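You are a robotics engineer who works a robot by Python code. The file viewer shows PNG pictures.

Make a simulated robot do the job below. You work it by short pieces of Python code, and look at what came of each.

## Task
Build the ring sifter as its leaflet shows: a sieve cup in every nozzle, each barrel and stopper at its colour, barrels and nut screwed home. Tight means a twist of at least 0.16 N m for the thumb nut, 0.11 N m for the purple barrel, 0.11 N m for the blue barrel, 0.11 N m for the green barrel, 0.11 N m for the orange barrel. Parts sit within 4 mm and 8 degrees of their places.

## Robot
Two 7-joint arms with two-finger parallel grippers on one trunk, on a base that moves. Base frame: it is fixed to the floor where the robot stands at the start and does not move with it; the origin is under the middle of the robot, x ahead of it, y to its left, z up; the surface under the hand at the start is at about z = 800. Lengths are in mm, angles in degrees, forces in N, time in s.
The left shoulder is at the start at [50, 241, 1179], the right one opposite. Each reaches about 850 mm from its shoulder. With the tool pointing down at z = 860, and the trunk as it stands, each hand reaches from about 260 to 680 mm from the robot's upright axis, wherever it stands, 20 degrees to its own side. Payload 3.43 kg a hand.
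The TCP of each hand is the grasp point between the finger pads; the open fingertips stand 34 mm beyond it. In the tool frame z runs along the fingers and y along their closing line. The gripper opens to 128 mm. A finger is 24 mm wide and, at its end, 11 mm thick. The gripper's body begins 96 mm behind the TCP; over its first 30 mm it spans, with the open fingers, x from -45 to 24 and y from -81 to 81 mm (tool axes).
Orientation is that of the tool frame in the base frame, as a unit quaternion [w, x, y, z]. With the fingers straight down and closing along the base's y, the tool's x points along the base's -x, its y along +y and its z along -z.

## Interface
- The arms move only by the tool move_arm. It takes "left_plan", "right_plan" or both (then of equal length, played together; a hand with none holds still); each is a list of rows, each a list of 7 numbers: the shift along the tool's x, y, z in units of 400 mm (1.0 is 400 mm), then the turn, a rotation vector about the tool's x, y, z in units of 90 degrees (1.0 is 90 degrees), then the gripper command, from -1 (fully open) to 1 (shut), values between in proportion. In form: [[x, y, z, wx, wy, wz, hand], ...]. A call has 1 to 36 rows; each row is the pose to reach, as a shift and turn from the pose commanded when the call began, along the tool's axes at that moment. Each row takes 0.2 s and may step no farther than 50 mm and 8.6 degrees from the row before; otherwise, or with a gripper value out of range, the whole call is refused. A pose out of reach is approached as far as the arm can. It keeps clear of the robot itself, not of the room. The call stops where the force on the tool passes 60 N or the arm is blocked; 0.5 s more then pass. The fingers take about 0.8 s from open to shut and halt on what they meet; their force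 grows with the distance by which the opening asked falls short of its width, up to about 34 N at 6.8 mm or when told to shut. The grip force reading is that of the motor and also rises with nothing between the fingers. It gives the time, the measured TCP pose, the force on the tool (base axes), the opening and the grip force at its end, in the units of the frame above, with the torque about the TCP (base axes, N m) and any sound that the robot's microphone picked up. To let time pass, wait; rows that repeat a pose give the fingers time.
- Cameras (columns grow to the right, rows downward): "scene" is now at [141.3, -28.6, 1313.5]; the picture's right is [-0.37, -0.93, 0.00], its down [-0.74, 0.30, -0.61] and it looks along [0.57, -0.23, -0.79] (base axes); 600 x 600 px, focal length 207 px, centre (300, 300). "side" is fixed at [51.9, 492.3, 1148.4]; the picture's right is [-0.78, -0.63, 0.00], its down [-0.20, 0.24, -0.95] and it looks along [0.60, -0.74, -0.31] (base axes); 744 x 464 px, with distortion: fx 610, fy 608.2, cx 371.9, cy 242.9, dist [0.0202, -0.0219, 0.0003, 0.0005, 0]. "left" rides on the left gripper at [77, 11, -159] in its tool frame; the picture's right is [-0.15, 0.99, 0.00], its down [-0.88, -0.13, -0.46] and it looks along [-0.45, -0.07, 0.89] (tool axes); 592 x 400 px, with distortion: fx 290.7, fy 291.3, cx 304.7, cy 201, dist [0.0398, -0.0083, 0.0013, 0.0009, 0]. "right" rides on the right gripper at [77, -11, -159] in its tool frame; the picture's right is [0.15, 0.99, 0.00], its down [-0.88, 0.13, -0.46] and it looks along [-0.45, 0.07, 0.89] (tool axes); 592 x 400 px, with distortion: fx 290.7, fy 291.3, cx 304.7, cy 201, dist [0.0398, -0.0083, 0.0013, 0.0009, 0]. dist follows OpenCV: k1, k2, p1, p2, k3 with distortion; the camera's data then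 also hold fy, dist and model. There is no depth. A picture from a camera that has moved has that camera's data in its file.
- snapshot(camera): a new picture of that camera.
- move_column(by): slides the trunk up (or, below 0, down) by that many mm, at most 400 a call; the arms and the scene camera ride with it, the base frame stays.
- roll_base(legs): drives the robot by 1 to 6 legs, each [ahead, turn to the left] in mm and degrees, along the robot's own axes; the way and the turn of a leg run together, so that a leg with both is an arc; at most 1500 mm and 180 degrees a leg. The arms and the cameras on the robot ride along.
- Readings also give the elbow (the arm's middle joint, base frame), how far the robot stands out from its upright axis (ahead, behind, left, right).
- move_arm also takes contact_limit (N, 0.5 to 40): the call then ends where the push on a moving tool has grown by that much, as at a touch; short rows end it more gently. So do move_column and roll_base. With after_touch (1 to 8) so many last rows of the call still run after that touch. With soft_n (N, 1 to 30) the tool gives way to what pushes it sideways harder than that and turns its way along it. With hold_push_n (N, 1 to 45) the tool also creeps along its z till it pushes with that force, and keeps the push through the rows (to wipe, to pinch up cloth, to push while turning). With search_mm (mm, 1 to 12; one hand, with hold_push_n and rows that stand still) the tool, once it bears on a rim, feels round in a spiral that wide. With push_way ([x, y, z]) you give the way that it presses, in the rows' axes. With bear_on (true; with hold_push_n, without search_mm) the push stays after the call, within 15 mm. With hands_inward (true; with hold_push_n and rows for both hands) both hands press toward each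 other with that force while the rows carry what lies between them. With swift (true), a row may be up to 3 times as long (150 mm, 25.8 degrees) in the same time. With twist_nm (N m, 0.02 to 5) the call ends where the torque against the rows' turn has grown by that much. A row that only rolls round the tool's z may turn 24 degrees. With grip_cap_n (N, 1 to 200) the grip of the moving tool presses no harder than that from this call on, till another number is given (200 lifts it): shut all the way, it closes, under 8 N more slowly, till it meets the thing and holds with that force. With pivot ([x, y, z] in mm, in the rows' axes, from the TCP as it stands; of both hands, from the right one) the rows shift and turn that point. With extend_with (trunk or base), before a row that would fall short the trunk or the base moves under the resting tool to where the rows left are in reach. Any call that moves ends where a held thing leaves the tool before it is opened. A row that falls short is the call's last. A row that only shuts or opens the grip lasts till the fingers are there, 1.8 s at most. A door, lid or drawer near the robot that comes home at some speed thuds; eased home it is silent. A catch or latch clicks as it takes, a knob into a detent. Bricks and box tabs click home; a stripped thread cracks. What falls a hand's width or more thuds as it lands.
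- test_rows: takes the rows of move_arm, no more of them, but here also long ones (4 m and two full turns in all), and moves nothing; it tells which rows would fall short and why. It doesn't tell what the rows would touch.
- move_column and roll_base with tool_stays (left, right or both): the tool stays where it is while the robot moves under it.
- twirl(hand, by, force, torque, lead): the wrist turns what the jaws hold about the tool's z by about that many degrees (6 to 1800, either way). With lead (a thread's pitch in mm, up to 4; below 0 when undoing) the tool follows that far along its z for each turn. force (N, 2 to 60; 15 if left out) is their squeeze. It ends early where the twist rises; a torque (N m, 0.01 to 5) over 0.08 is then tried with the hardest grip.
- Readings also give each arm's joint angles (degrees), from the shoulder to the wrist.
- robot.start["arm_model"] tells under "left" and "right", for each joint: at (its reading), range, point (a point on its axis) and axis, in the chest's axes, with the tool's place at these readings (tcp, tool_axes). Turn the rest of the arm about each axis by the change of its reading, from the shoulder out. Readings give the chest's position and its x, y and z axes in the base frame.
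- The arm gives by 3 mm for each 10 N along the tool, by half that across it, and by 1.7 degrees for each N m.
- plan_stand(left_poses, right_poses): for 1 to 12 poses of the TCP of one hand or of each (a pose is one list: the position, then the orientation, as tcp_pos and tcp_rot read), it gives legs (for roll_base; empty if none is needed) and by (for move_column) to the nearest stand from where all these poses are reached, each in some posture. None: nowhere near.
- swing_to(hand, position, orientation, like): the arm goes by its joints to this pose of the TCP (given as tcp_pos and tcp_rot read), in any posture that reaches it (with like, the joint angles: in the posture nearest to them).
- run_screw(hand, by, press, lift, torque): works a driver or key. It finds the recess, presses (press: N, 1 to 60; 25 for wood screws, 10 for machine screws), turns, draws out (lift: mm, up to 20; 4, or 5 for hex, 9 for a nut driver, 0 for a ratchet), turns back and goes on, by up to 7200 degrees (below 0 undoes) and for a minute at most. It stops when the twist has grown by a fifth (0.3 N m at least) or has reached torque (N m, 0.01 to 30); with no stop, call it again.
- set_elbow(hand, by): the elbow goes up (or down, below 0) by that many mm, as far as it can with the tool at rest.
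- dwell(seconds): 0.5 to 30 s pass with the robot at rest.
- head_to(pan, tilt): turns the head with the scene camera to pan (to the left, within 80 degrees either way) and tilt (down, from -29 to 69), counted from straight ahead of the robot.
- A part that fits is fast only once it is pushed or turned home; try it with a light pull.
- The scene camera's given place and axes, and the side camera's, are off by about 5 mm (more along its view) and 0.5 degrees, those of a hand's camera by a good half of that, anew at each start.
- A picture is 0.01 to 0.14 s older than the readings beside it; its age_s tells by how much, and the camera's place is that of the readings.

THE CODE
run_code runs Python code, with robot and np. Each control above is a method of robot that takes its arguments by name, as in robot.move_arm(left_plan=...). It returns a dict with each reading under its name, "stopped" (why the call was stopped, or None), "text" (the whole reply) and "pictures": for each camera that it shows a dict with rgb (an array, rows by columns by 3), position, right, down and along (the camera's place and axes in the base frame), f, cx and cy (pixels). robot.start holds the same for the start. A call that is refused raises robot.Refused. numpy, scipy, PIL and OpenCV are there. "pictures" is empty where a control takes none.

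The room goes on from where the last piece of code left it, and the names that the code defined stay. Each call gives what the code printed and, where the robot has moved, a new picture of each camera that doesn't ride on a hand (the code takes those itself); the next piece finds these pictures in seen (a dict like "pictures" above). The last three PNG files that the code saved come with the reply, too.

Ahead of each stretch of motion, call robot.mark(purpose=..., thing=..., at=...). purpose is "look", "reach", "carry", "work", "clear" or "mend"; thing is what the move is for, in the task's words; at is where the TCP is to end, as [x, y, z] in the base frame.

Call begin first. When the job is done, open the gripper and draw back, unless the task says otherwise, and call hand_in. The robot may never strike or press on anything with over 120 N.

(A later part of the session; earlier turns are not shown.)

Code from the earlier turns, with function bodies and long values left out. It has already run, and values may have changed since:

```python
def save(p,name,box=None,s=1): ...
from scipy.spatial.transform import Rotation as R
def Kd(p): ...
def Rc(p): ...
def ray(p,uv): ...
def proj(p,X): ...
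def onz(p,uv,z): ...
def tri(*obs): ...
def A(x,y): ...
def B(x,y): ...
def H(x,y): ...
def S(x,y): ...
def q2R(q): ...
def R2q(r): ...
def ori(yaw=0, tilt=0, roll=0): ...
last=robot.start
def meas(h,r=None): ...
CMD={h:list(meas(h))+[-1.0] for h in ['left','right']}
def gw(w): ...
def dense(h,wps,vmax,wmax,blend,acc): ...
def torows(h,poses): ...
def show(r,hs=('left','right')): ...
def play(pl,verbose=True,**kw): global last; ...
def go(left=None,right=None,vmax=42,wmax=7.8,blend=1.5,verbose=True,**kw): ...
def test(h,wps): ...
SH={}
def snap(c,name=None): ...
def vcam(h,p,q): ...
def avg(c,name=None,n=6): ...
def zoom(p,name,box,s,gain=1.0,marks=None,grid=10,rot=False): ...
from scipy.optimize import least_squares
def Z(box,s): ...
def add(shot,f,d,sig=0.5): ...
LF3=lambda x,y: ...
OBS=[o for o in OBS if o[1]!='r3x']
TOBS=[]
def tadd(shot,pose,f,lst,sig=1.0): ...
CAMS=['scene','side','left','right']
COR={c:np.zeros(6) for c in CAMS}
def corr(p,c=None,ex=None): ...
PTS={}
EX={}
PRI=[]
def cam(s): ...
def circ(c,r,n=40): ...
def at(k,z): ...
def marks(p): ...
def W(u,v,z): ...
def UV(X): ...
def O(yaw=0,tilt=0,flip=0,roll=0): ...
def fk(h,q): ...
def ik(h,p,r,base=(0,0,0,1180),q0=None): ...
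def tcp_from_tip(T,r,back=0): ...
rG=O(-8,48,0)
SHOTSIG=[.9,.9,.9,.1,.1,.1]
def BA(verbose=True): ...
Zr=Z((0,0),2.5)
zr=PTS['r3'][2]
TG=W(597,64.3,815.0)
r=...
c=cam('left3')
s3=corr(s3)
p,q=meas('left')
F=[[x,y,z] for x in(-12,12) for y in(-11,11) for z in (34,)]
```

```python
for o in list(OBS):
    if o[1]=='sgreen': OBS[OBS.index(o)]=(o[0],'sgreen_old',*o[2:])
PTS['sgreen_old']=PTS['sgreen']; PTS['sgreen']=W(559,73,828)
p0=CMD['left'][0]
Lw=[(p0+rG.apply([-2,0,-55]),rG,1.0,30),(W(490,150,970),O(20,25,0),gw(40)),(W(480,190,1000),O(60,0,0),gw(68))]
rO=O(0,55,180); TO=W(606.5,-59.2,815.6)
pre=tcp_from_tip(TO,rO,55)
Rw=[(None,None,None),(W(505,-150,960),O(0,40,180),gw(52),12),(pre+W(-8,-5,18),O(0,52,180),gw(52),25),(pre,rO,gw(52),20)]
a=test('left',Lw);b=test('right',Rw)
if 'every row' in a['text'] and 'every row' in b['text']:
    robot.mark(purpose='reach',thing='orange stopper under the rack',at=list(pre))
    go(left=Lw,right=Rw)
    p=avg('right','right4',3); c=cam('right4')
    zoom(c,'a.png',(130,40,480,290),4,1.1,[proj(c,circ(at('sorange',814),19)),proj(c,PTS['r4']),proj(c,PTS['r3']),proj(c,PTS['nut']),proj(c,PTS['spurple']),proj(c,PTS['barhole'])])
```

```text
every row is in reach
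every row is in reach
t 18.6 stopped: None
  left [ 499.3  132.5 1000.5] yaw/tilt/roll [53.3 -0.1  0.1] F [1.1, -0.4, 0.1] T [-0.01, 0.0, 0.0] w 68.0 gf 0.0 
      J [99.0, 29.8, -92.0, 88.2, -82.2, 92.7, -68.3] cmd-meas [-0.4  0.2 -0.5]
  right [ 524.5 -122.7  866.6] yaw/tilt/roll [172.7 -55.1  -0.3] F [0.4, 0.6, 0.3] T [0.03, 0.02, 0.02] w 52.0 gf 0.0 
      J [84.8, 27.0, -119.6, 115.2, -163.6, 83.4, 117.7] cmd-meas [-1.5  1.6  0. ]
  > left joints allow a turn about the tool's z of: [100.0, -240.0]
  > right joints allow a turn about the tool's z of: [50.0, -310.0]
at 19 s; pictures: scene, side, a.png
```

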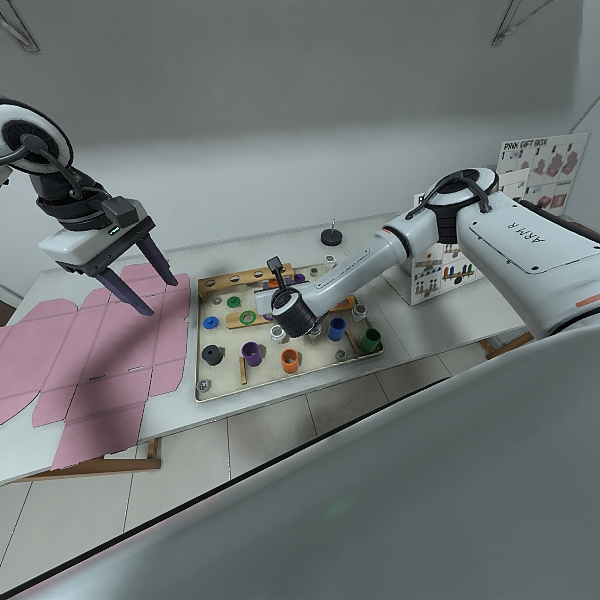

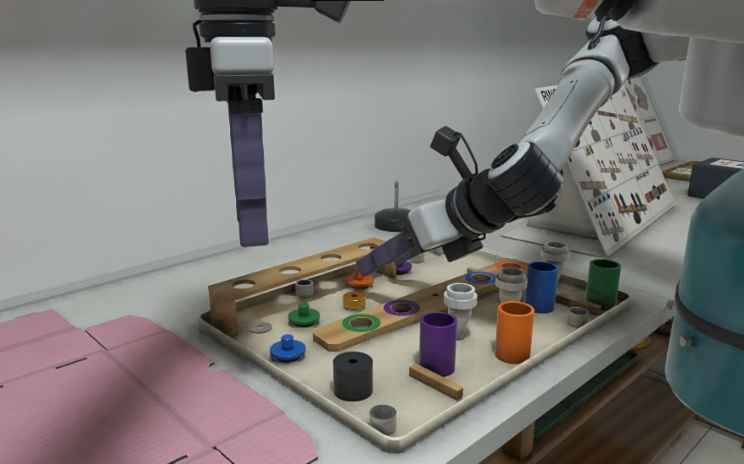

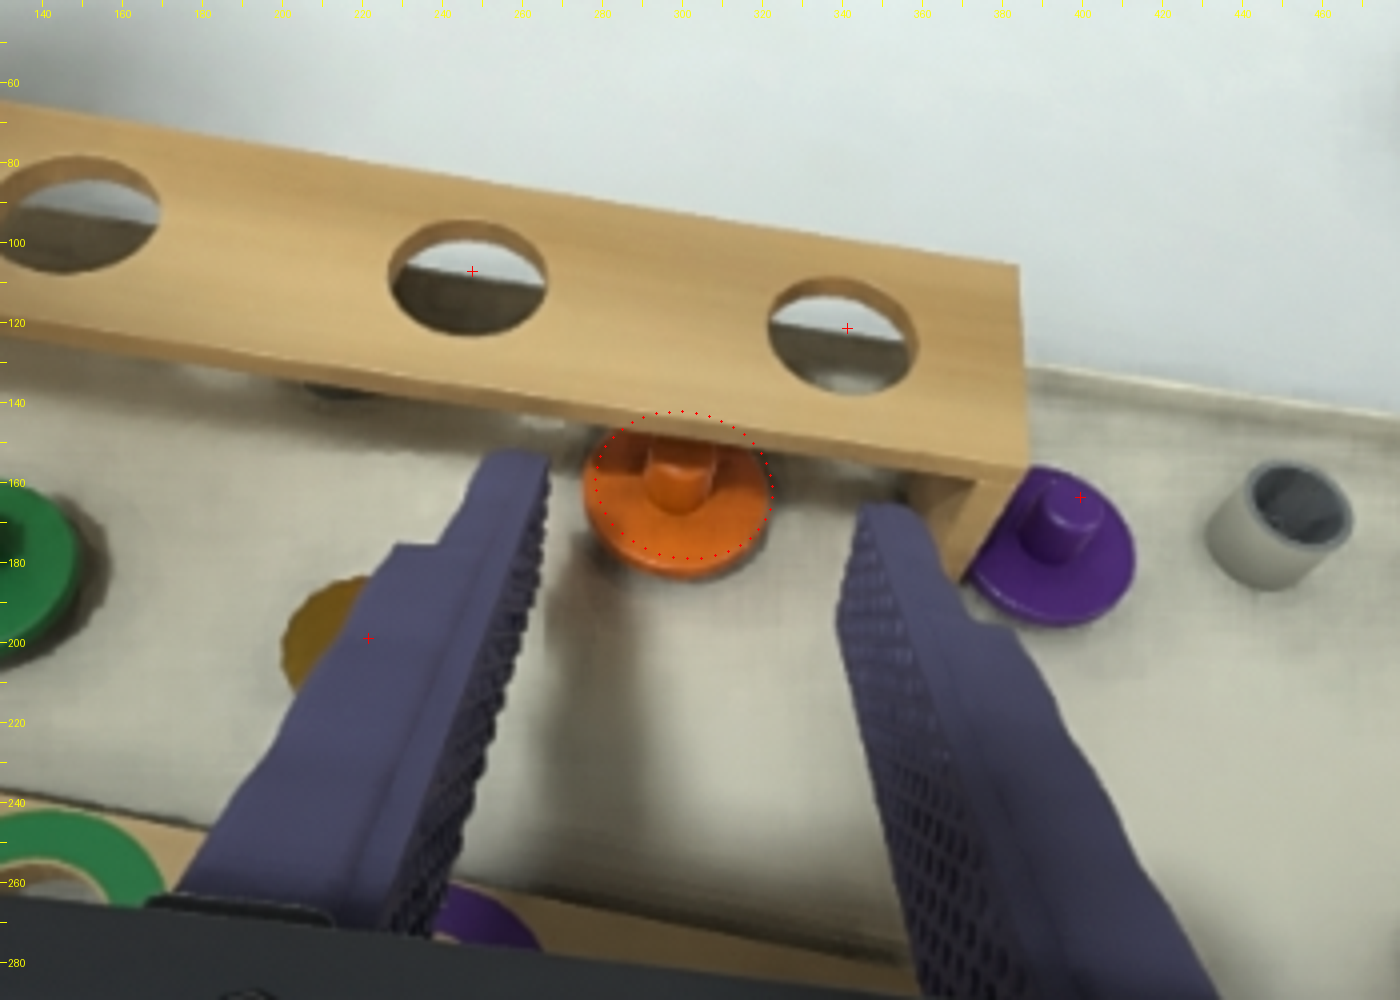

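```python
Z4=Z((130,40),4)
add('right4',Z4,dict(r2=(75,214,.7),r3=(468,278),r4=(843,335),cupC=(1301,504),spurple=(1074,503,.7)))
BA(False)
def fitcircle(c,uvs,z,r=None):
    X=np.array([onz(c,uv,z)[:2] for uv in uvs])
    s=least_squares(lambda x:np.linalg.norm(X-x[:2],axis=1)-(x[2] if r is None else r),np.r_[X.mean(0),15.])
    return np.r_[s.x[:2],z],(s.x[2] if r is None else r),np.abs(s.fun).max()
c=cam('right4')
cc,rr,e=fitcircle(c,[Z4(*x) for x in [(584,490),(600,449),(612,544),(680,572),(745,550),(773,495),(764,457)]],813.5)
print(UV(cc),rr,e,UV(PTS['sorange']),EX['right4'])
Tpos=UV(cc)
TO=W(Tpos[0]+8.5,Tpos[1],815.6)
# the same offset between command and camera that this picture shows
tcp_cam=c['position']-CMD['right'][1].apply(np.array([77,-11,-159])+ (Rc(SH['right4'])@CMD['right'][1].as_matrix()).T@COR['right'][:3])
print('cmd-true',CMD['right'][0]-tcp_cam)
off=np.clip(0.5*(CMD['right'][0]-tcp_cam)+0.25*(CMD['right'][0]-meas('right')[0]),-1.5,1.5)
robot.mark(purpose='reach',thing='orange stopper',at=list(tcp_from_tip(TO,rO)))
r=go(right=[(tcp_from_tip(TO,rO)+off,rO,gw(52))],vmax=15,contact_limit=4)
if not r['stopped']:
    r=play({'right':[(CMD['right'][0],rO,gw(35))]})
p=avg('right','right5',2)
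zoom(p,'a.png',(200,90,400,250),5,1.3)
s3=corr(snap('side')); zoom(s3,'b.png',(300,220,480,330),7,1.4)
```

```text
[597.5 -58.8 813.5] 20.342755763250917 0.6157803387278875 [598.1 -59.  827.4] [ 0.3 -0.3 -0.3 -0.  -0.  -0. ]
cmd-true [-1.5  1.9 -0.1]
t 21.3 stopped: None
  right [ 568.8 -125.2  836.4] yaw/tilt/roll [172.8 -55.1  -0.4] F [0.4, -0.5, -0.1] T [0.01, 0.06, 0.02] w 52.0 gf 0.0 
      J [85.0, 23.5, -123.7, 103.7, -163.5, 73.8, 119.6] cmd-meas [-2.5  0.7 -1.3]
  > right joints allow a turn about the tool's z of: [50.0, -310.0]
t 22.2 stopped: None
  right [ 568.7 -125.4  836.6] yaw/tilt/roll [172.8 -55.1  -0.4] F [-0.5, 0.6, 0.8] T [0.01, 0.01, 0.0] w 38.4 gf 17.0 
      J [84.9, 23.5, -123.7, 103.7, -163.5, 73.8, 119.6] cmd-meas [-2.4  0.9 -1.5]
  > right joints allow a turn about the tool's z of: [50.0, -310.0]
at 22 s; pictures: scene, side, a.png, b.png
```

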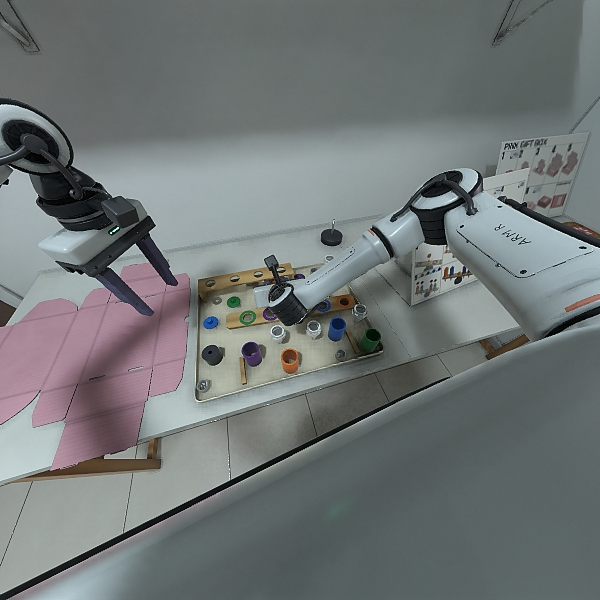

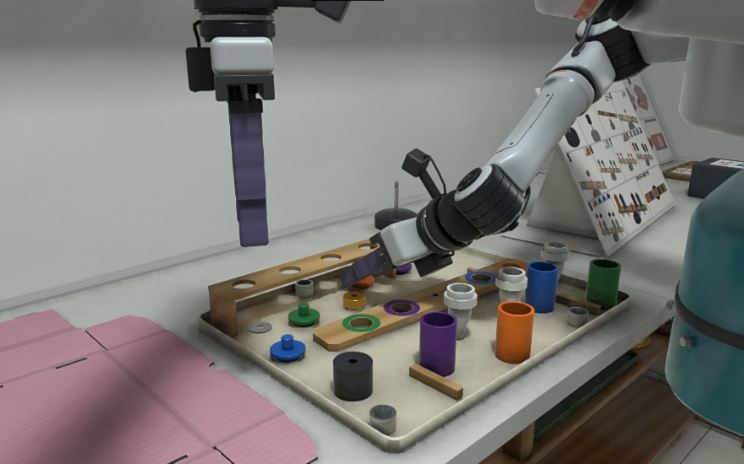

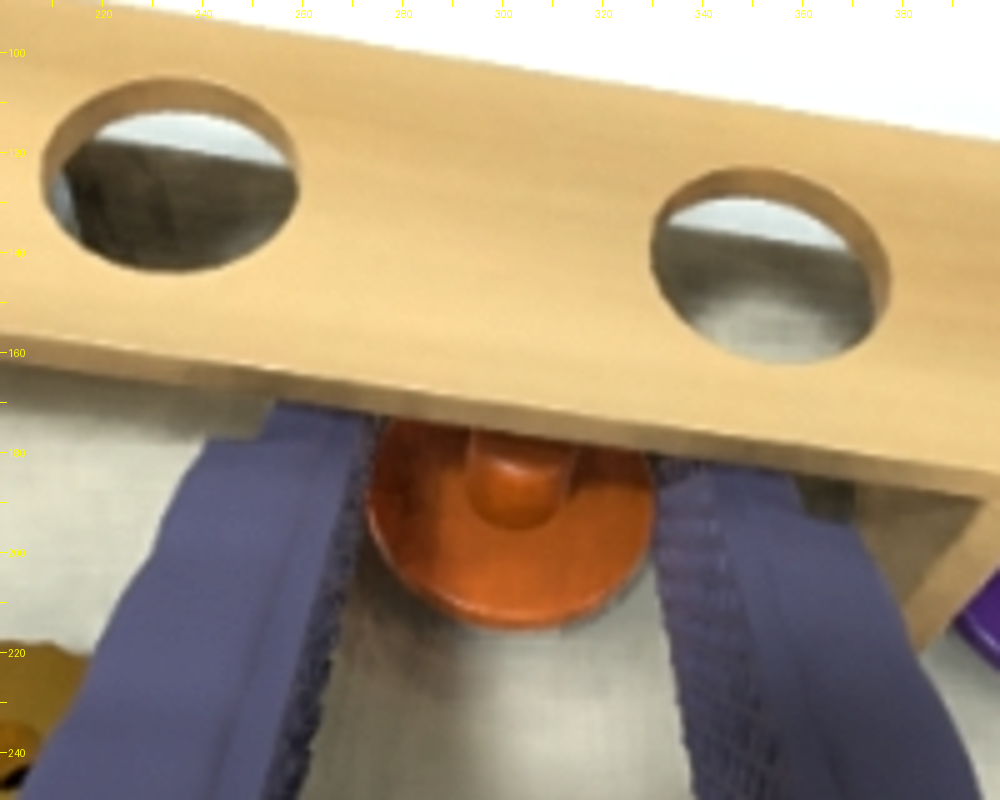

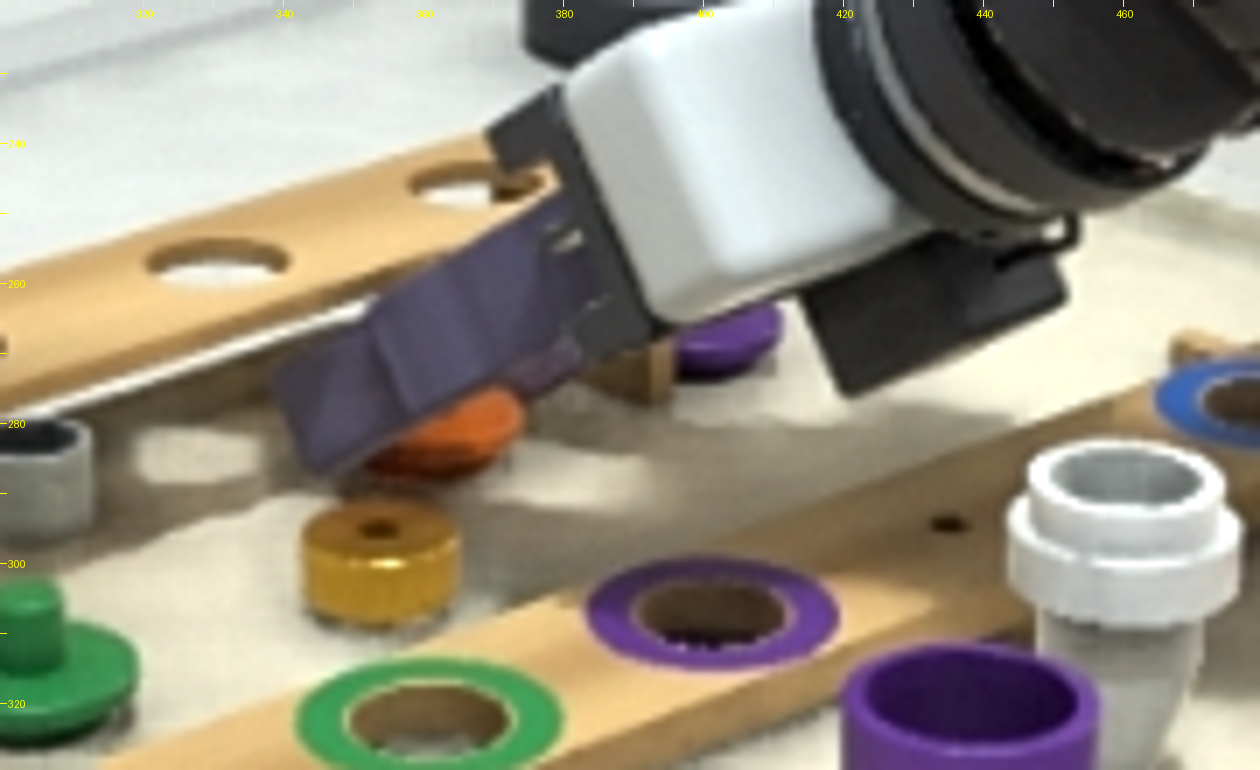

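```python
for i,o in enumerate(OBS):
    if o[1]=='sorange': OBS[i]=(o[0],'sorange_old',*o[2:])
PTS['sorange_old']=PTS['sorange']
p0,r0,g0=CMD['right']
S0=W(597.5,-58.8,812)+off
loc=r0.inv().apply(S0-p0)
def pose_at(S,r): return np.array(S)-r.apply(loc)
w=[(pose_at(S0+W(-10,0,1.2),O(0,52,180)),O(0,52,180),g0),(pose_at(S0+W(-22,-2,2.5),O(0,47,180)),O(0,47,180),g0),(pose_at(S0+W(-42,-4,2.8),O(0,45,180)),O(0,45,180),g0)]
robot.mark(purpose='carry',thing='orange stopper, out from under the rack',at=list(w[-1][0]))
r=go(right=w,vmax=10,wmax=3,blend=1)
print(r['right_gripper_width'])
if not r['stopped']:
    robot.mark(purpose='clear',thing='orange stopper',at=list(W(520,-110,960)))
    play({'right':[(CMD['right'][0],CMD['right'][1],gw(52))]},verbose=False)
    p0=CMD['right'][0]
    go(right=[(p0+W(-12,0,45),O(0,42,180),gw(52),25),(W(520,-120,965),O(-3,28,180),gw(90))])
    avg('right','right6',2)
    zoom(SH['right6'],'a.png',(0,0,592,400),2.5,1.1)
```

```text
t 23.7 stopped: None
  right [ 528.8 -124.3  842.2] yaw/tilt/roll [173.5 -45.    0.2] F [-0.8, -0.2, -1.0] T [0.01, 0.0, 0.0] w 38.4 gf 16.8 
      J [88.0, 26.7, -120.6, 110.4, -151.3, 73.3, 113.7] cmd-meas [-0.4  0.2 -1.3]
  > right joints allow a turn about the tool's z of: [80.0, -310.0]
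38.4
t 26.1 stopped: None
  right [ 504.1 -181.4  964.2] yaw/tilt/roll [170.5 -27.9   0. ] F [-0.4, -0.1, 0.7] T [0.02, -0.03, 0.03] w 89.6 gf 0.0 
      J [107.4, 41.7, -111.0, 116.7, -111.2, 73.7, 88.9] cmd-meas [-1.7  1.6  0.8]
  > right joints allow a turn about the tool's z of: [90.0, -270.0]
at 26 s; pictures: scene, side, a.png
```

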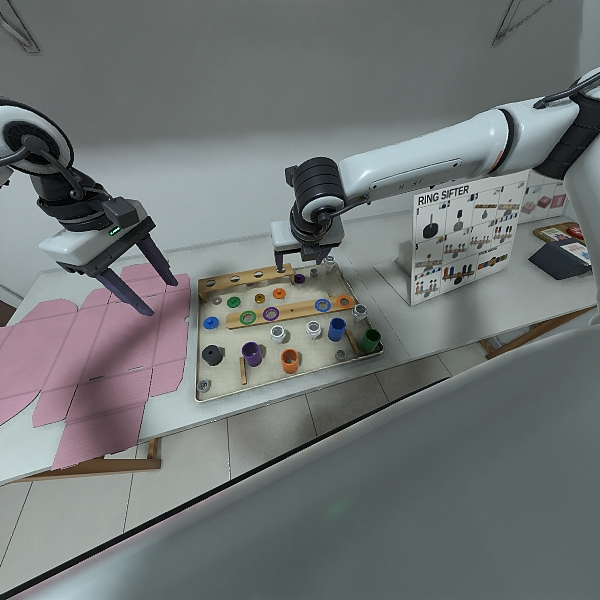

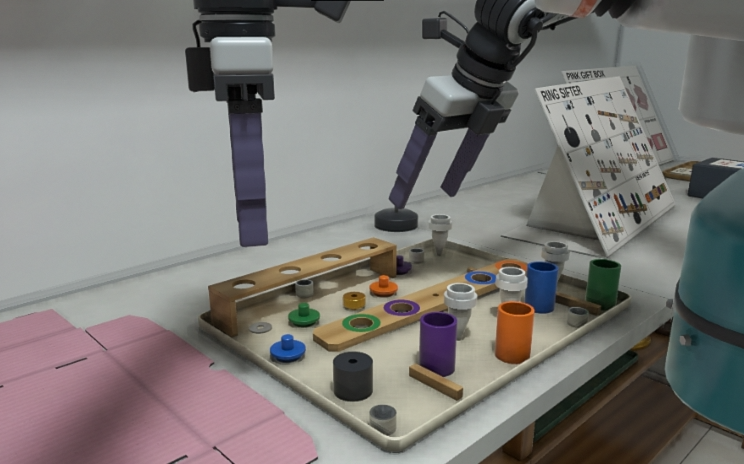

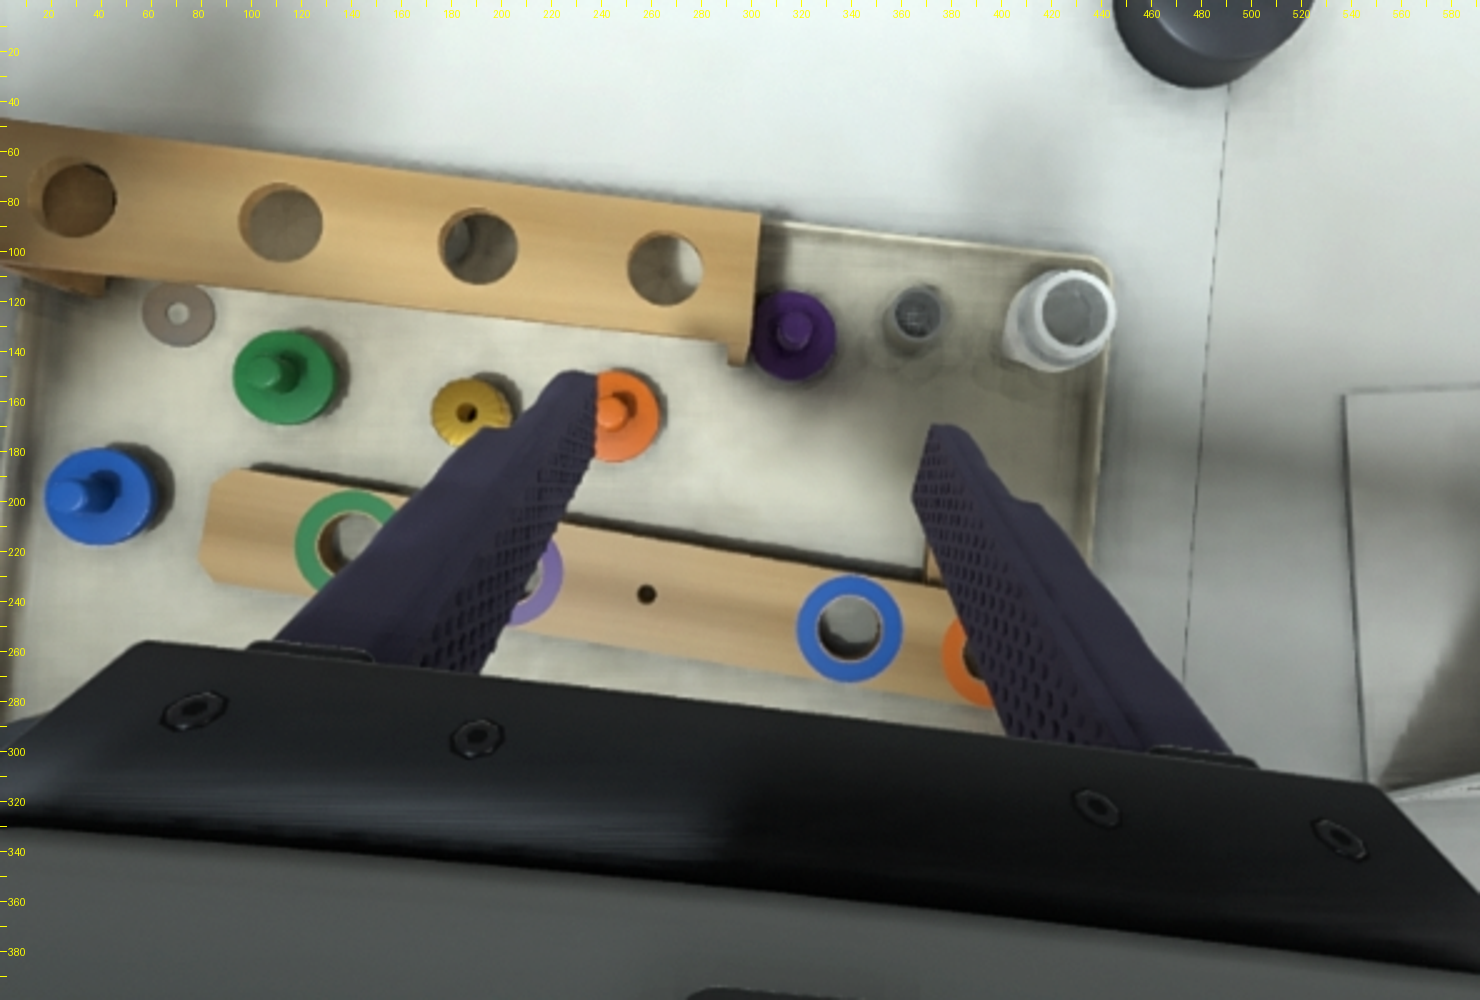

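```python
Z25=Z((0,0),2.5)
add('right6',Z25,dict(r1=(72,196,.8),r2=(281,222),r3=(478,245),r4=(665,268),washer=(178,314),nut=(466,413),spurple=(792,331,.7),cupC=(917,310),noz4=(1075,313),barhole=(646,594),bb=(849,628),sblue=(66,494,.7),sgreen=(265,372,.7),sorange=(608,414,1)))
s6=avg('side','side6',3)
print(last['right_elbow'],last['left_elbow'])
robot.mark(purpose='reach',thing='foot',at=[725,-407,842])
r=robot.roll_base(legs=[[55,0]]); last=r
print(r['robot x, y, heading'],r['chest position'],r['stands out'])
def truepose(h):
    p=snap(h); M=Rc(p)
    q=meas(h)[1]
    pc=p['position']-q.apply(MNT[h])
    return 0.5*(pc+meas(h)[0]),q
MNT={'left':np.array([77,11.3,-159.]),'right':np.array([77,-11.3,-159.])}
def resync(h):
    p,q=truepose(h); CMD[h]=[p,q,CMD[h][2]]
for h in ['left','right']:
    old=CMD[h][0].copy(); resync(h); print(h,CMD[h][0]-old)
show(r)
zoom(s6,'a.png',(240,230,480,370),6,1.3)
```

```text
[286.8, -431.9, 1242.6] [328.7, 376.7, 1220.5]
[53.0, -0.1, -0.4] [55.7, -0.2, 1176.7] [567.0, 280.0, 440.0, 500.0]
left [56.6  1.7 -1. ]
right [57.5 -0.3  0.4]
t 27.3 stopped: None
  left [555.5 134.2 999. ] yaw/tilt/roll [53.3 -0.1  0.1] F [0.1, -0.6, 0.4] T [0.0, -0.01, 0.0] w 68.0 gf 0.0 
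      J [98.9, 29.9, -92.1, 88.2, -82.3, 92.6, -68.4] cmd-meas [0.  0.2 0. ]
  right [ 560.7 -179.8  965.6] yaw/tilt/roll [170.6 -28.    0.1] F [0.0, 0.3, 0.7] T [-0.01, -0.01, -0.02] w 89.6 gf 0.1 
      J [107.4, 41.5, -110.9, 116.7, -111.3, 73.8, 89.0] cmd-meas [-0.7 -0.3 -0.2]
at 27 s; pictures: scene, side, a.png
```

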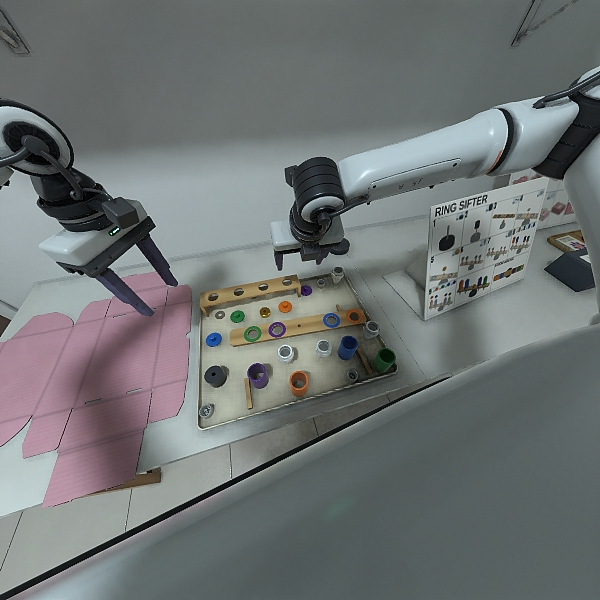

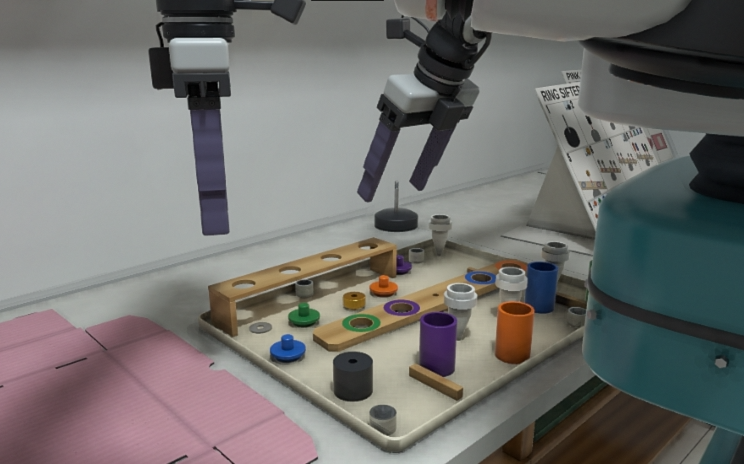

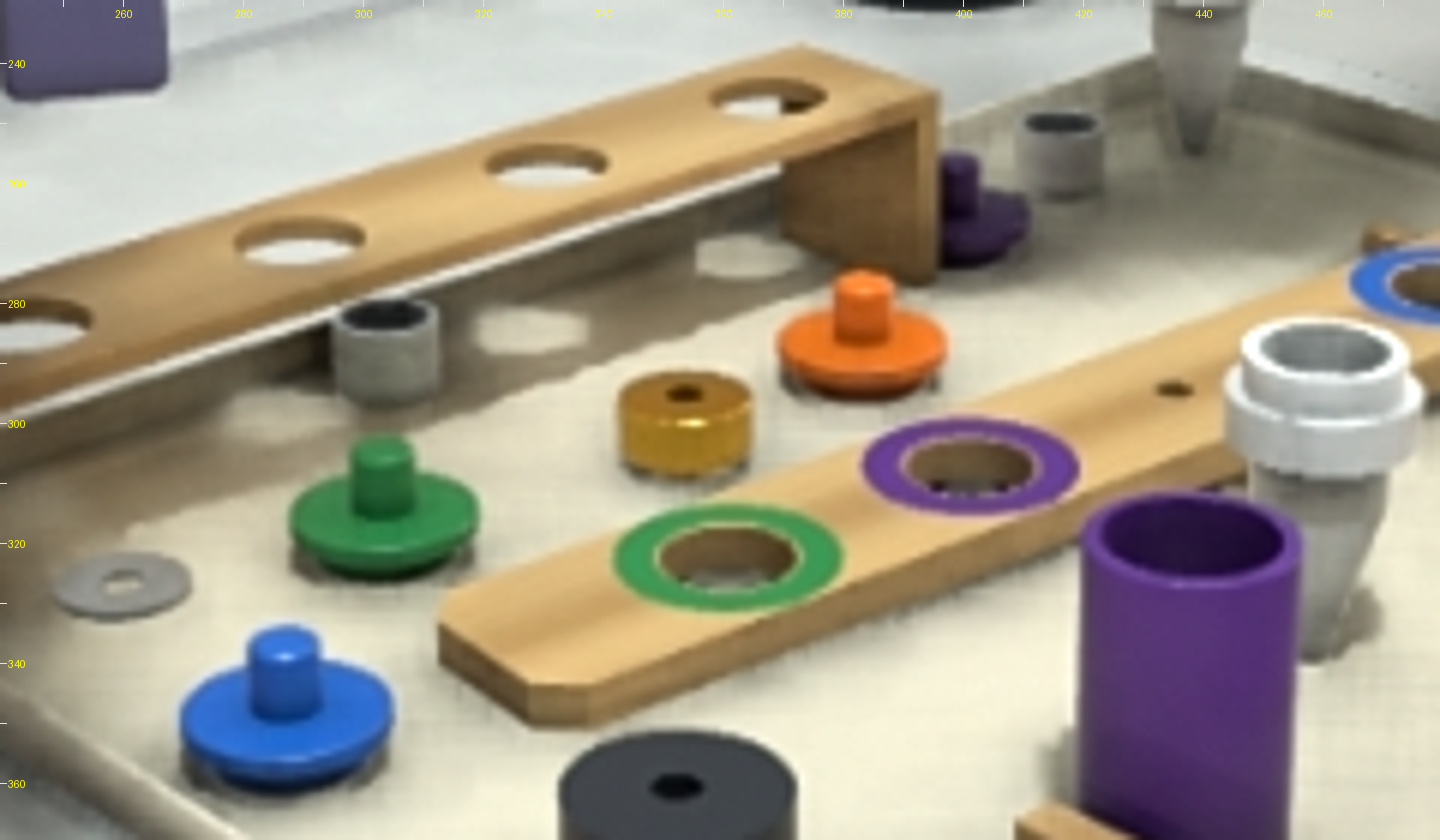

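```python
add('side6',Z((240,230),6),dict(sgreen=(383,447),sorange=(864,280),r2=(300,240),r3=(547,164),r4=(767,97),nut=(685,394)))
BA(False); print(UV(PTS['sgreen']),UV(PTS['sorange']))
rF=ori(-15,24)*R.from_euler('z',180,degrees=True)
FOOT=np.array([737.5,-410,800.5])
dirF=np.array([np.cos(np.radians(-15)),np.sin(np.radians(-15)),0])
TF=FOOT+dirF*5+[0,0,7.5]
bd=(PTS['bg']-PTS['bo']); bd/=np.linalg.norm(bd)
byaw=np.degrees(np.arctan2(bd[1],bd[0])); print(byaw,bd*100)
rB=ori(byaw,-1.4); TB=PTS['barhole']+bd*33; TB[2]=806.5
Rw=[(tcp_from_tip(TF,rF,85)+[0,0,10],rF,gw(112))]
Lw=[(tcp_from_tip(TB,rB,75),rB,gw(66))]
a=test('left',Lw);b=test('right',Rw)
if 'every row' in a['text'] and 'every row' in b['text']:
    robot.mark(purpose='reach',thing='foot and bar',at=list(Rw[0][0]))
    go(left=Lw,right=Rw)
    print(last['right_elbow'])
    avg('right','right7',3);avg('left','left7',3)
    c=cam('right7')
    zoom(c,'a.png',(150,40,470,290),4,1.3,[proj(c,circ(FOOT,42)),proj(c,circ(FOOT+[0,0,19],42)),proj(c,PTS['pintop'])])
    c=cam('left7')
    zoom(c,'b.png',(100,0,520,290),3.5,1.2,[proj(c,PTS[k]) for k in['barhole','bp','bg','bb','nut','sorange','noz1','noz2','sgreen']])
```

```text
[556.9  73.3 827.9] [552.9 -63.5 828.9]
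78.26246691725443 [20.3 97.9 -2.4]
left hand would fall short: row 6, 7 (row 6: the arm would meet the other arm; short by 32.0 mm and 3.0 degrees; the last pose is in reach with the trunk moved by -200.0 mm; with extend_with the robot looks for a place from which the rows are in reach)
every row is in reach
at 27 s; pictures: scene, side
```

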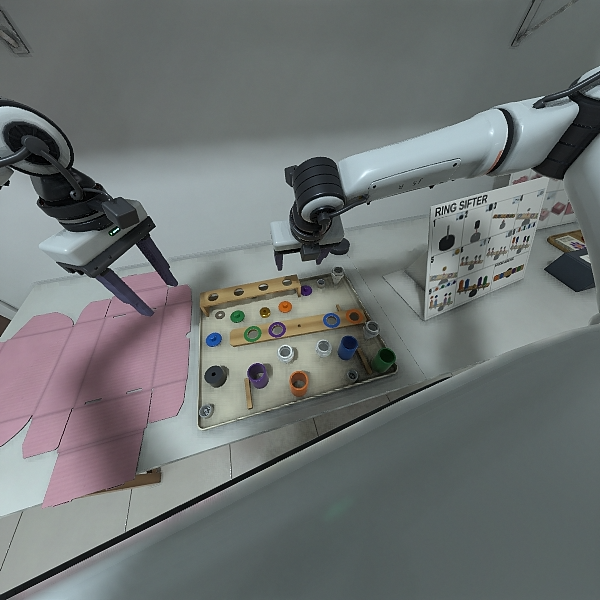

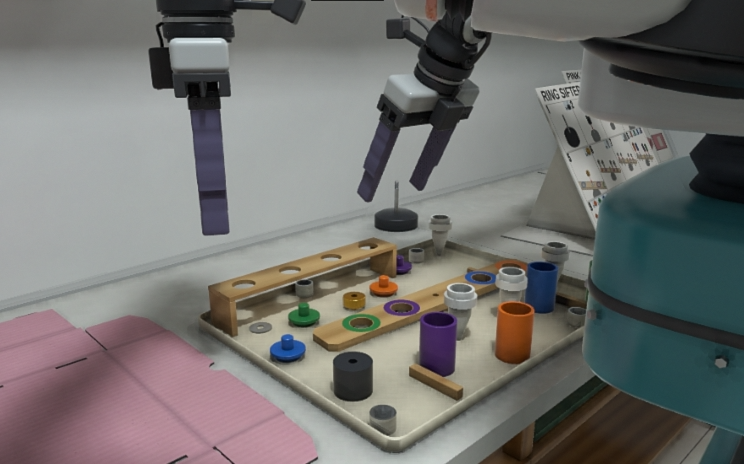

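```python
def plans(left=None,right=None,dl=0,dr=0,vmax=42,wmax=7.8,blend=1.5):
    pl={}
    for h,w,d in (('left',left,dl),('right',right,dr)):
        if w: pl[h]=[tuple(CMD[h])]*d+dense(h,w,vmax,wmax,blend,0)
    n=max(len(v) for v in pl.values())
    return {h:v+[v[-1]]*(n-len(v)) for h,v in pl.items()}
def ok(pl):
    n=len(next(iter(pl.values())))
    idx=range(n) if n<=36 else np.linspace(0,n-1,36).round().astype(int)
    r=robot.test_rows(**{h+'_plan':torows(h,[v[i] for i in idx]) for h,v in pl.items()})
    good='every row is in reach' in r['text'] and 'short' not in r['text']
    if not good: print(r['text'])
    return good
pl=plans(Lw,Rw,dl=3)
if ok(pl):
    robot.mark(purpose='reach',thing='foot and bar',at=list(Rw[0][0]))
    play(pl)
    print(last['right_elbow'])
    avg('right','right7',3);avg('left','left7',3)
    c=cam('right7')
    zoom(c,'a.png',(150,40,470,290),4,1.3,[proj(c,circ(FOOT,42)),proj(c,circ(FOOT+[0,0,19],42)),proj(c,PTS['pintop'])])
    c=cam('left7')
    zoom(c,'b.png',(100,0,520,290),3.5,1.2,[proj(c,PTS[k]) for k in['barhole','bp','bg','bb','nut','sorange','noz1','noz2','sgreen']])
```

```text
t 30.5 stopped: None
  left [ 469.5 -106.   917.5] yaw/tilt/roll [78.1 -1.5  0. ] F [-0.2, 0.1, -0.1] T [0.01, -0.01, 0.0] w 70.8 gf 0.0 
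      J [90.7, -5.2, -95.5, 77.5, -87.7, 83.3, -19.5] cmd-meas [ 2.1  0.6 -2. ]
  right [ 695.  -399.   927.4] yaw/tilt/roll [164.8 -24.3  -0.1] F [0.1, 0.3, 0.5] T [-0.01, -0.02, -0.03] w 117.7 gf 0.0 
      J [97.6, 49.3, -109.9, 72.7, -97.3, 59.3, 42.8] cmd-meas [ 0.6  0.2 -0.7]
  > left joints allow a turn about the tool's z of: [150.0, -190.0]
  > right joints allow a turn about the tool's z of: [130.0, -210.0]
[319.4, -462.5, 1201.5]
at 31 s; pictures: scene, side, a.png, b.png
```

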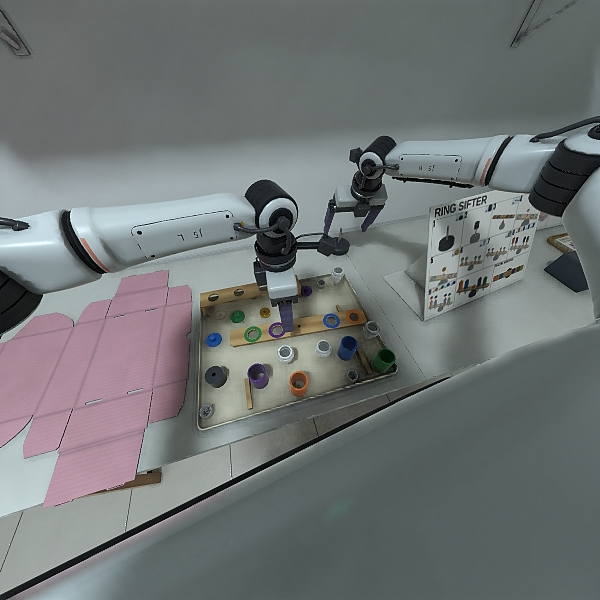

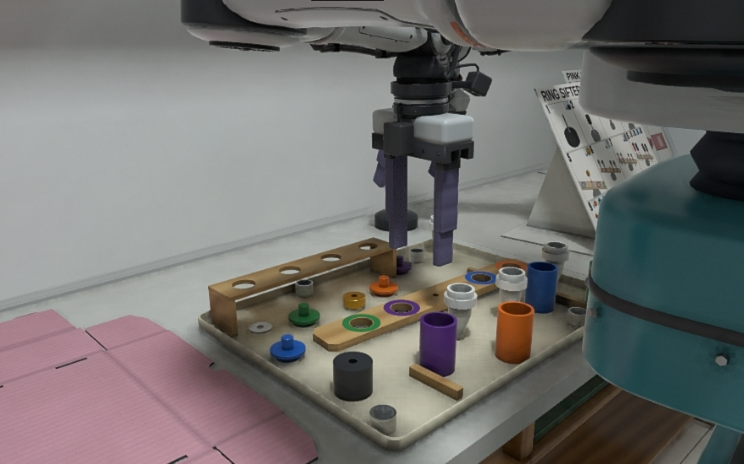

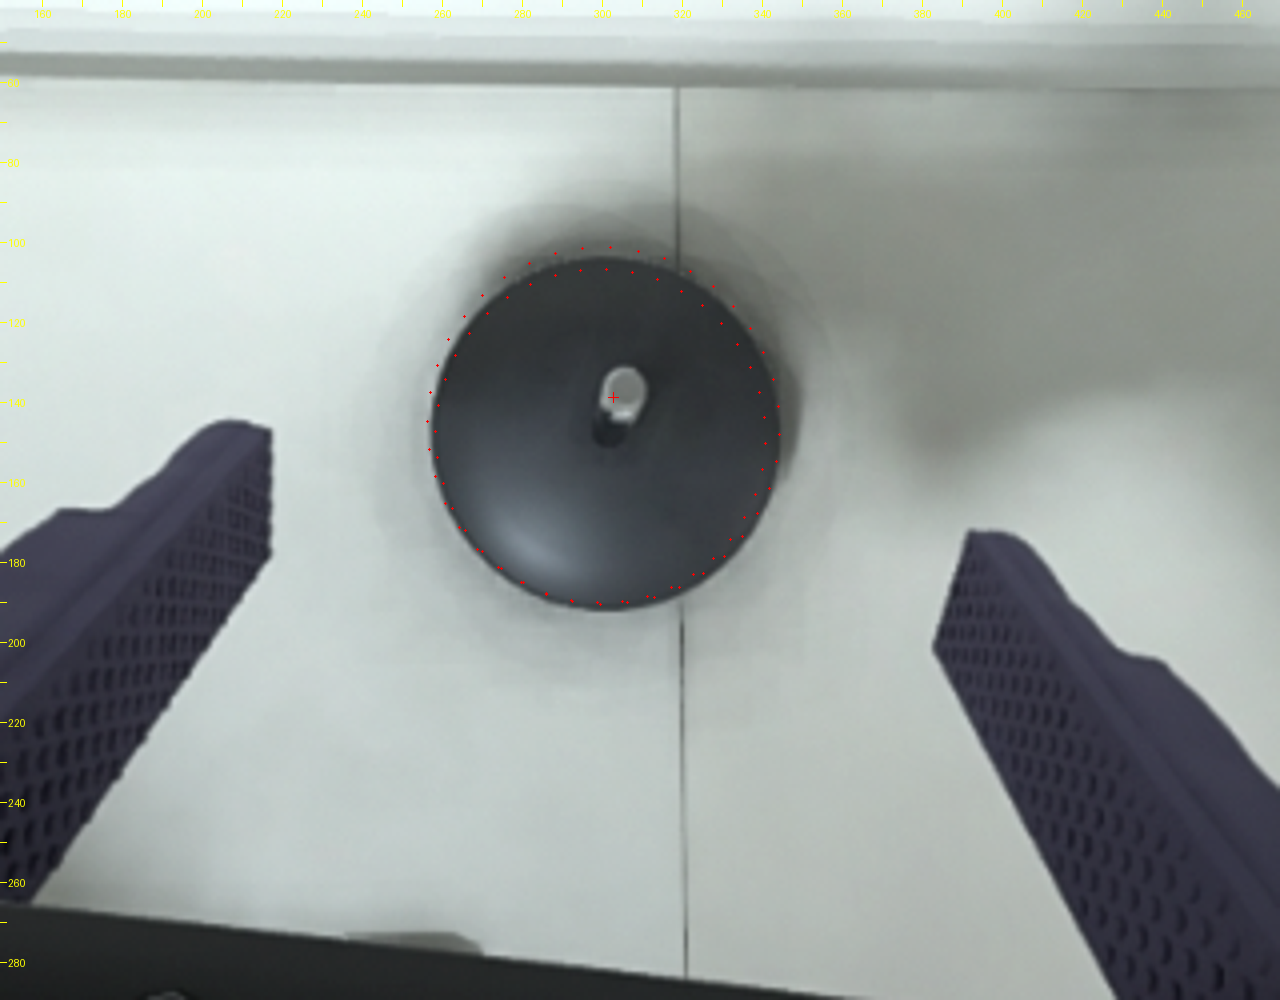

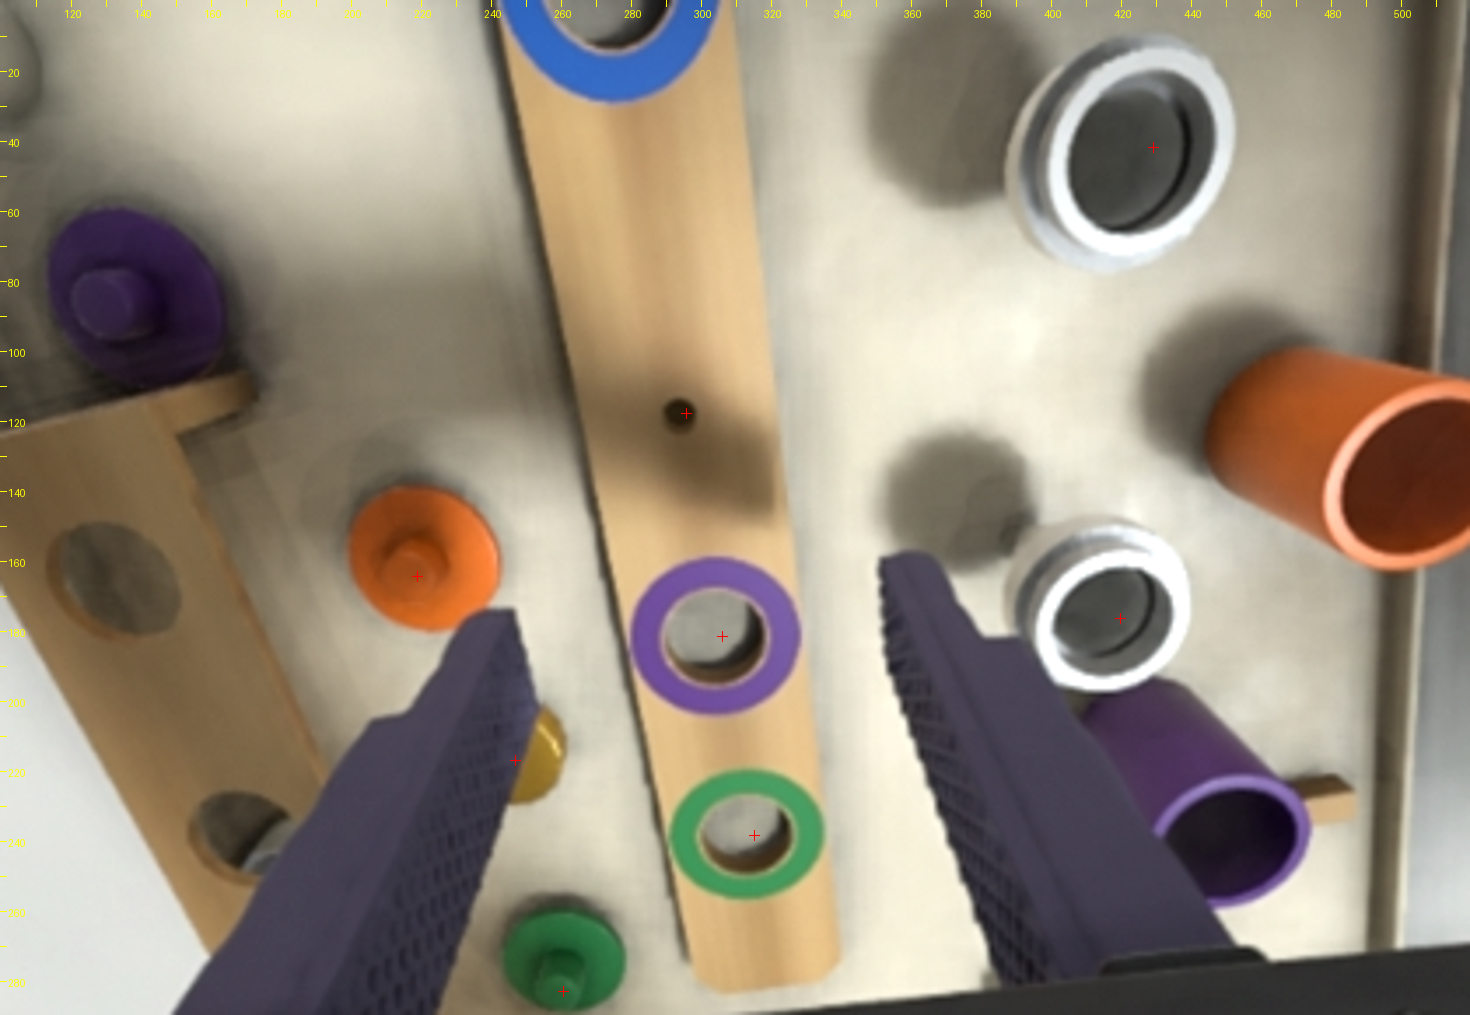

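```python
add('left7',Z((100,0),3.5),dict(barhole=(680,415),bp=(716,638),bg=(748,834),noz1=(1112,620),noz2=(1139,150),sorange=(413,575,.7),spurple=(101,301,.7),r4=(113,581),sgreen=(558,992,1),purple=(1229,841,1)))
add('right7',Z((150,40),4),dict(pintop=(625,387)))
BA()
print(UV(PTS['barhole']),PTS['pintop'],EX['left7'],EX['right7'])
c=cam('right7');Z4=Z((150,40),4)
fc,fr,e=fitcircle(c,[Z4(*x) for x in [(432,430),(606,256),(781,432),(606,611),(483,309),(730,309),(483,557),(730,557)]],819)
print(fc,fr,e)
def camtcp(s):
    # TCP as this picture's fitted camera pose gives it
    h=SH[s]['cam']; c=cam(s); q=SH[s]['tcp'][1]
    return c['position']-q.apply(MNT[h])-Rc(SH[s]).T@COR[h][:3]
def est_off(s):
    h=SH[s]['cam']; return CMD[h][0]-(0.6*camtcp(s)+0.4*SH[s]['tcp'][0])
_dense=dense
def dense(h,wps,vmax,wmax,blend,acc):
    out=_dense(h,wps,vmax,wmax,blend,acc)
    gs=[CMD[h][2]]+[w[2] for w in wps if len(w)>2 and w[2] is not None]
    res=[];k=0;prev=gs[0]
    for p,r,g in out:
        # the grip changes in whole steps, at the start of each stretch
        while k<len(gs)-1 and (abs(gs[k+1]-gs[k])<1e-9 or (g-gs[k])*np.sign(gs[k+1]-gs[k])>0.25*abs(gs[k+1]-gs[k])): k+=1
        res.append((p,r,gs[k]))
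    res[-1]=(res[-1][0],res[-1][1],gs[-1])
    return res
oL=est_off('left7');oR=est_off('right7');print(oL,oR)
FOOT=np.r_[0.5*(fc[:2]+PTS['pintop'][:2]),800.8]
TF=FOOT+dirF*4+[0,0,7]
TB=PTS['barhole']+bd*33; TB[2]=806.5
pl=plans([(tcp_from_tip(TB,rB)+oL,rB)],[(tcp_from_tip(TF,rF)+oR,rF)],vmax=20)
if ok(pl):
    robot.mark(purpose='reach',thing='foot and bar',at=list(tcp_from_tip(TF,rF)))
    r=play(pl,contact_limit=6)
    if not r['stopped']:
        r=play({h:[(CMD[h][0],CMD[h][1],1.0)] for h in CMD},grip_cap_n=200)
    avg('right','right8',2);avg('left','left8',2)
    zoom(SH['right8'],'a.png',(150,40,470,290),3.5,1.5);zoom(SH['left8'],'b.png',(150,40,470,290),3.5,1.2)
```

```text
{'scene': [3.0, -0.22, 8.61, 0.17, -0.38, -0.35], 'side': [-1.01, 4.85, 2.41, 0.31, 0.4, 0.14], 'left': [1.91, -3.06, 0.92, -0.31, -0.11, 0.14], 'right': [1.47, -0.18, 3.68, 0.09, 0.05, 0.19]}
rms 0.7387624017890054 [('left1', 'tool', array([ 0.3, -2.8])), ('left1', 'tool', array([1.8, 2.1])), ('left1', 'tool', array([-2.7, -1.8])), ('left1', 'tool', array([-2. ,  0.2])), ('left3', 'sblue', array([ 1.4, -0.6])), ('right0', 'spurple', array([0.1, 1.4])), ('right0', 'tool', array([3.3, 0.2])), ('right0', 'tool', array([ 3.2, -0.3])), ('right0', 'tool', array([-0.3, -1.8])), ('right0', 'tool', array([-1.5,  0.5])), ('right2', 'cupC', array([-0.1, -1.6])), ('right6', 'spurple', array([ 1.4, -1.3])), ('scene1', 'sblue', array([-1.2, -1.3])), ('side1', 'tool', array([ 1.6, -0.6]))]
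[477.7 -84.9 818.8] [ 736.1 -410.2  887.6] [ 0.7  0.1 -0.2  0.  -0.   0. ] [-0.1 -0.1 -0.  -0.   0.   0. ]
[ 736.  -410.3  819. ] 41.70234966983973 0.3175254150723603
[ 2.6  0.7 -1.9] [-0.   1.3 -0.1]
t 34.7 stopped: None
  left [ 473.1 -106.6  840.3] yaw/tilt/roll [78.1 -1.4 -0.1] F [0.1, 0.3, -0.5] T [0.01, 0.02, 0.01] w 65.8 gf 0.0 
      J [83.2, -6.7, -101.4, 73.2, -93.0, 76.6, -21.1] cmd-meas [ 0.9  0.4 -1.7]
  right [ 726.4 -407.5  838.8] yaw/tilt/roll [164.8 -24.3  -0.2] F [0.0, -0.7, 0.2] T [0.0, 0.01, 0.0] w 111.9 gf 0.0 
      J [85.8, 40.2, -109.9, 54.6, -93.9, 49.0, 35.9] cmd-meas [ 0.2  1.1 -0. ]
  > left joints allow a turn about the tool's z of: [150.0, -190.0]
  > right joints allow a turn about the tool's z of: [130.0, -200.0]
t 35.9 stopped: None
  left [ 473.  -106.5  840.4] yaw/tilt/roll [78.1 -1.4 -0.1] F [-0.5, -0.4, -0.6] T [-0.01, 0.01, 0.02] w 47.4 gf 34.2 
      J [83.2, -6.8, -101.4, 73.2, -93.0, 76.6, -21.1] cmd-meas [ 1.   0.3 -1.8]
  right [ 726.  -405.3  838.7] yaw/tilt/roll [164.9 -24.3  -0.3] F [-0.4, 1.7, 1.0] T [-0.01, 0.04, -0.05] w 82.0 gf 34.5 
      J [85.7, 40.2, -109.8, 54.7, -93.8, 49.0, 35.8] cmd-meas [ 0.6 -1.1  0.1]
  > left joints allow a turn about the tool's z of: [150.0, -190.0]
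  > right joints allow a turn about the tool's z of: [130.0, -200.0]
at 36 s; pictures: scene, side, a.png, b.png
```

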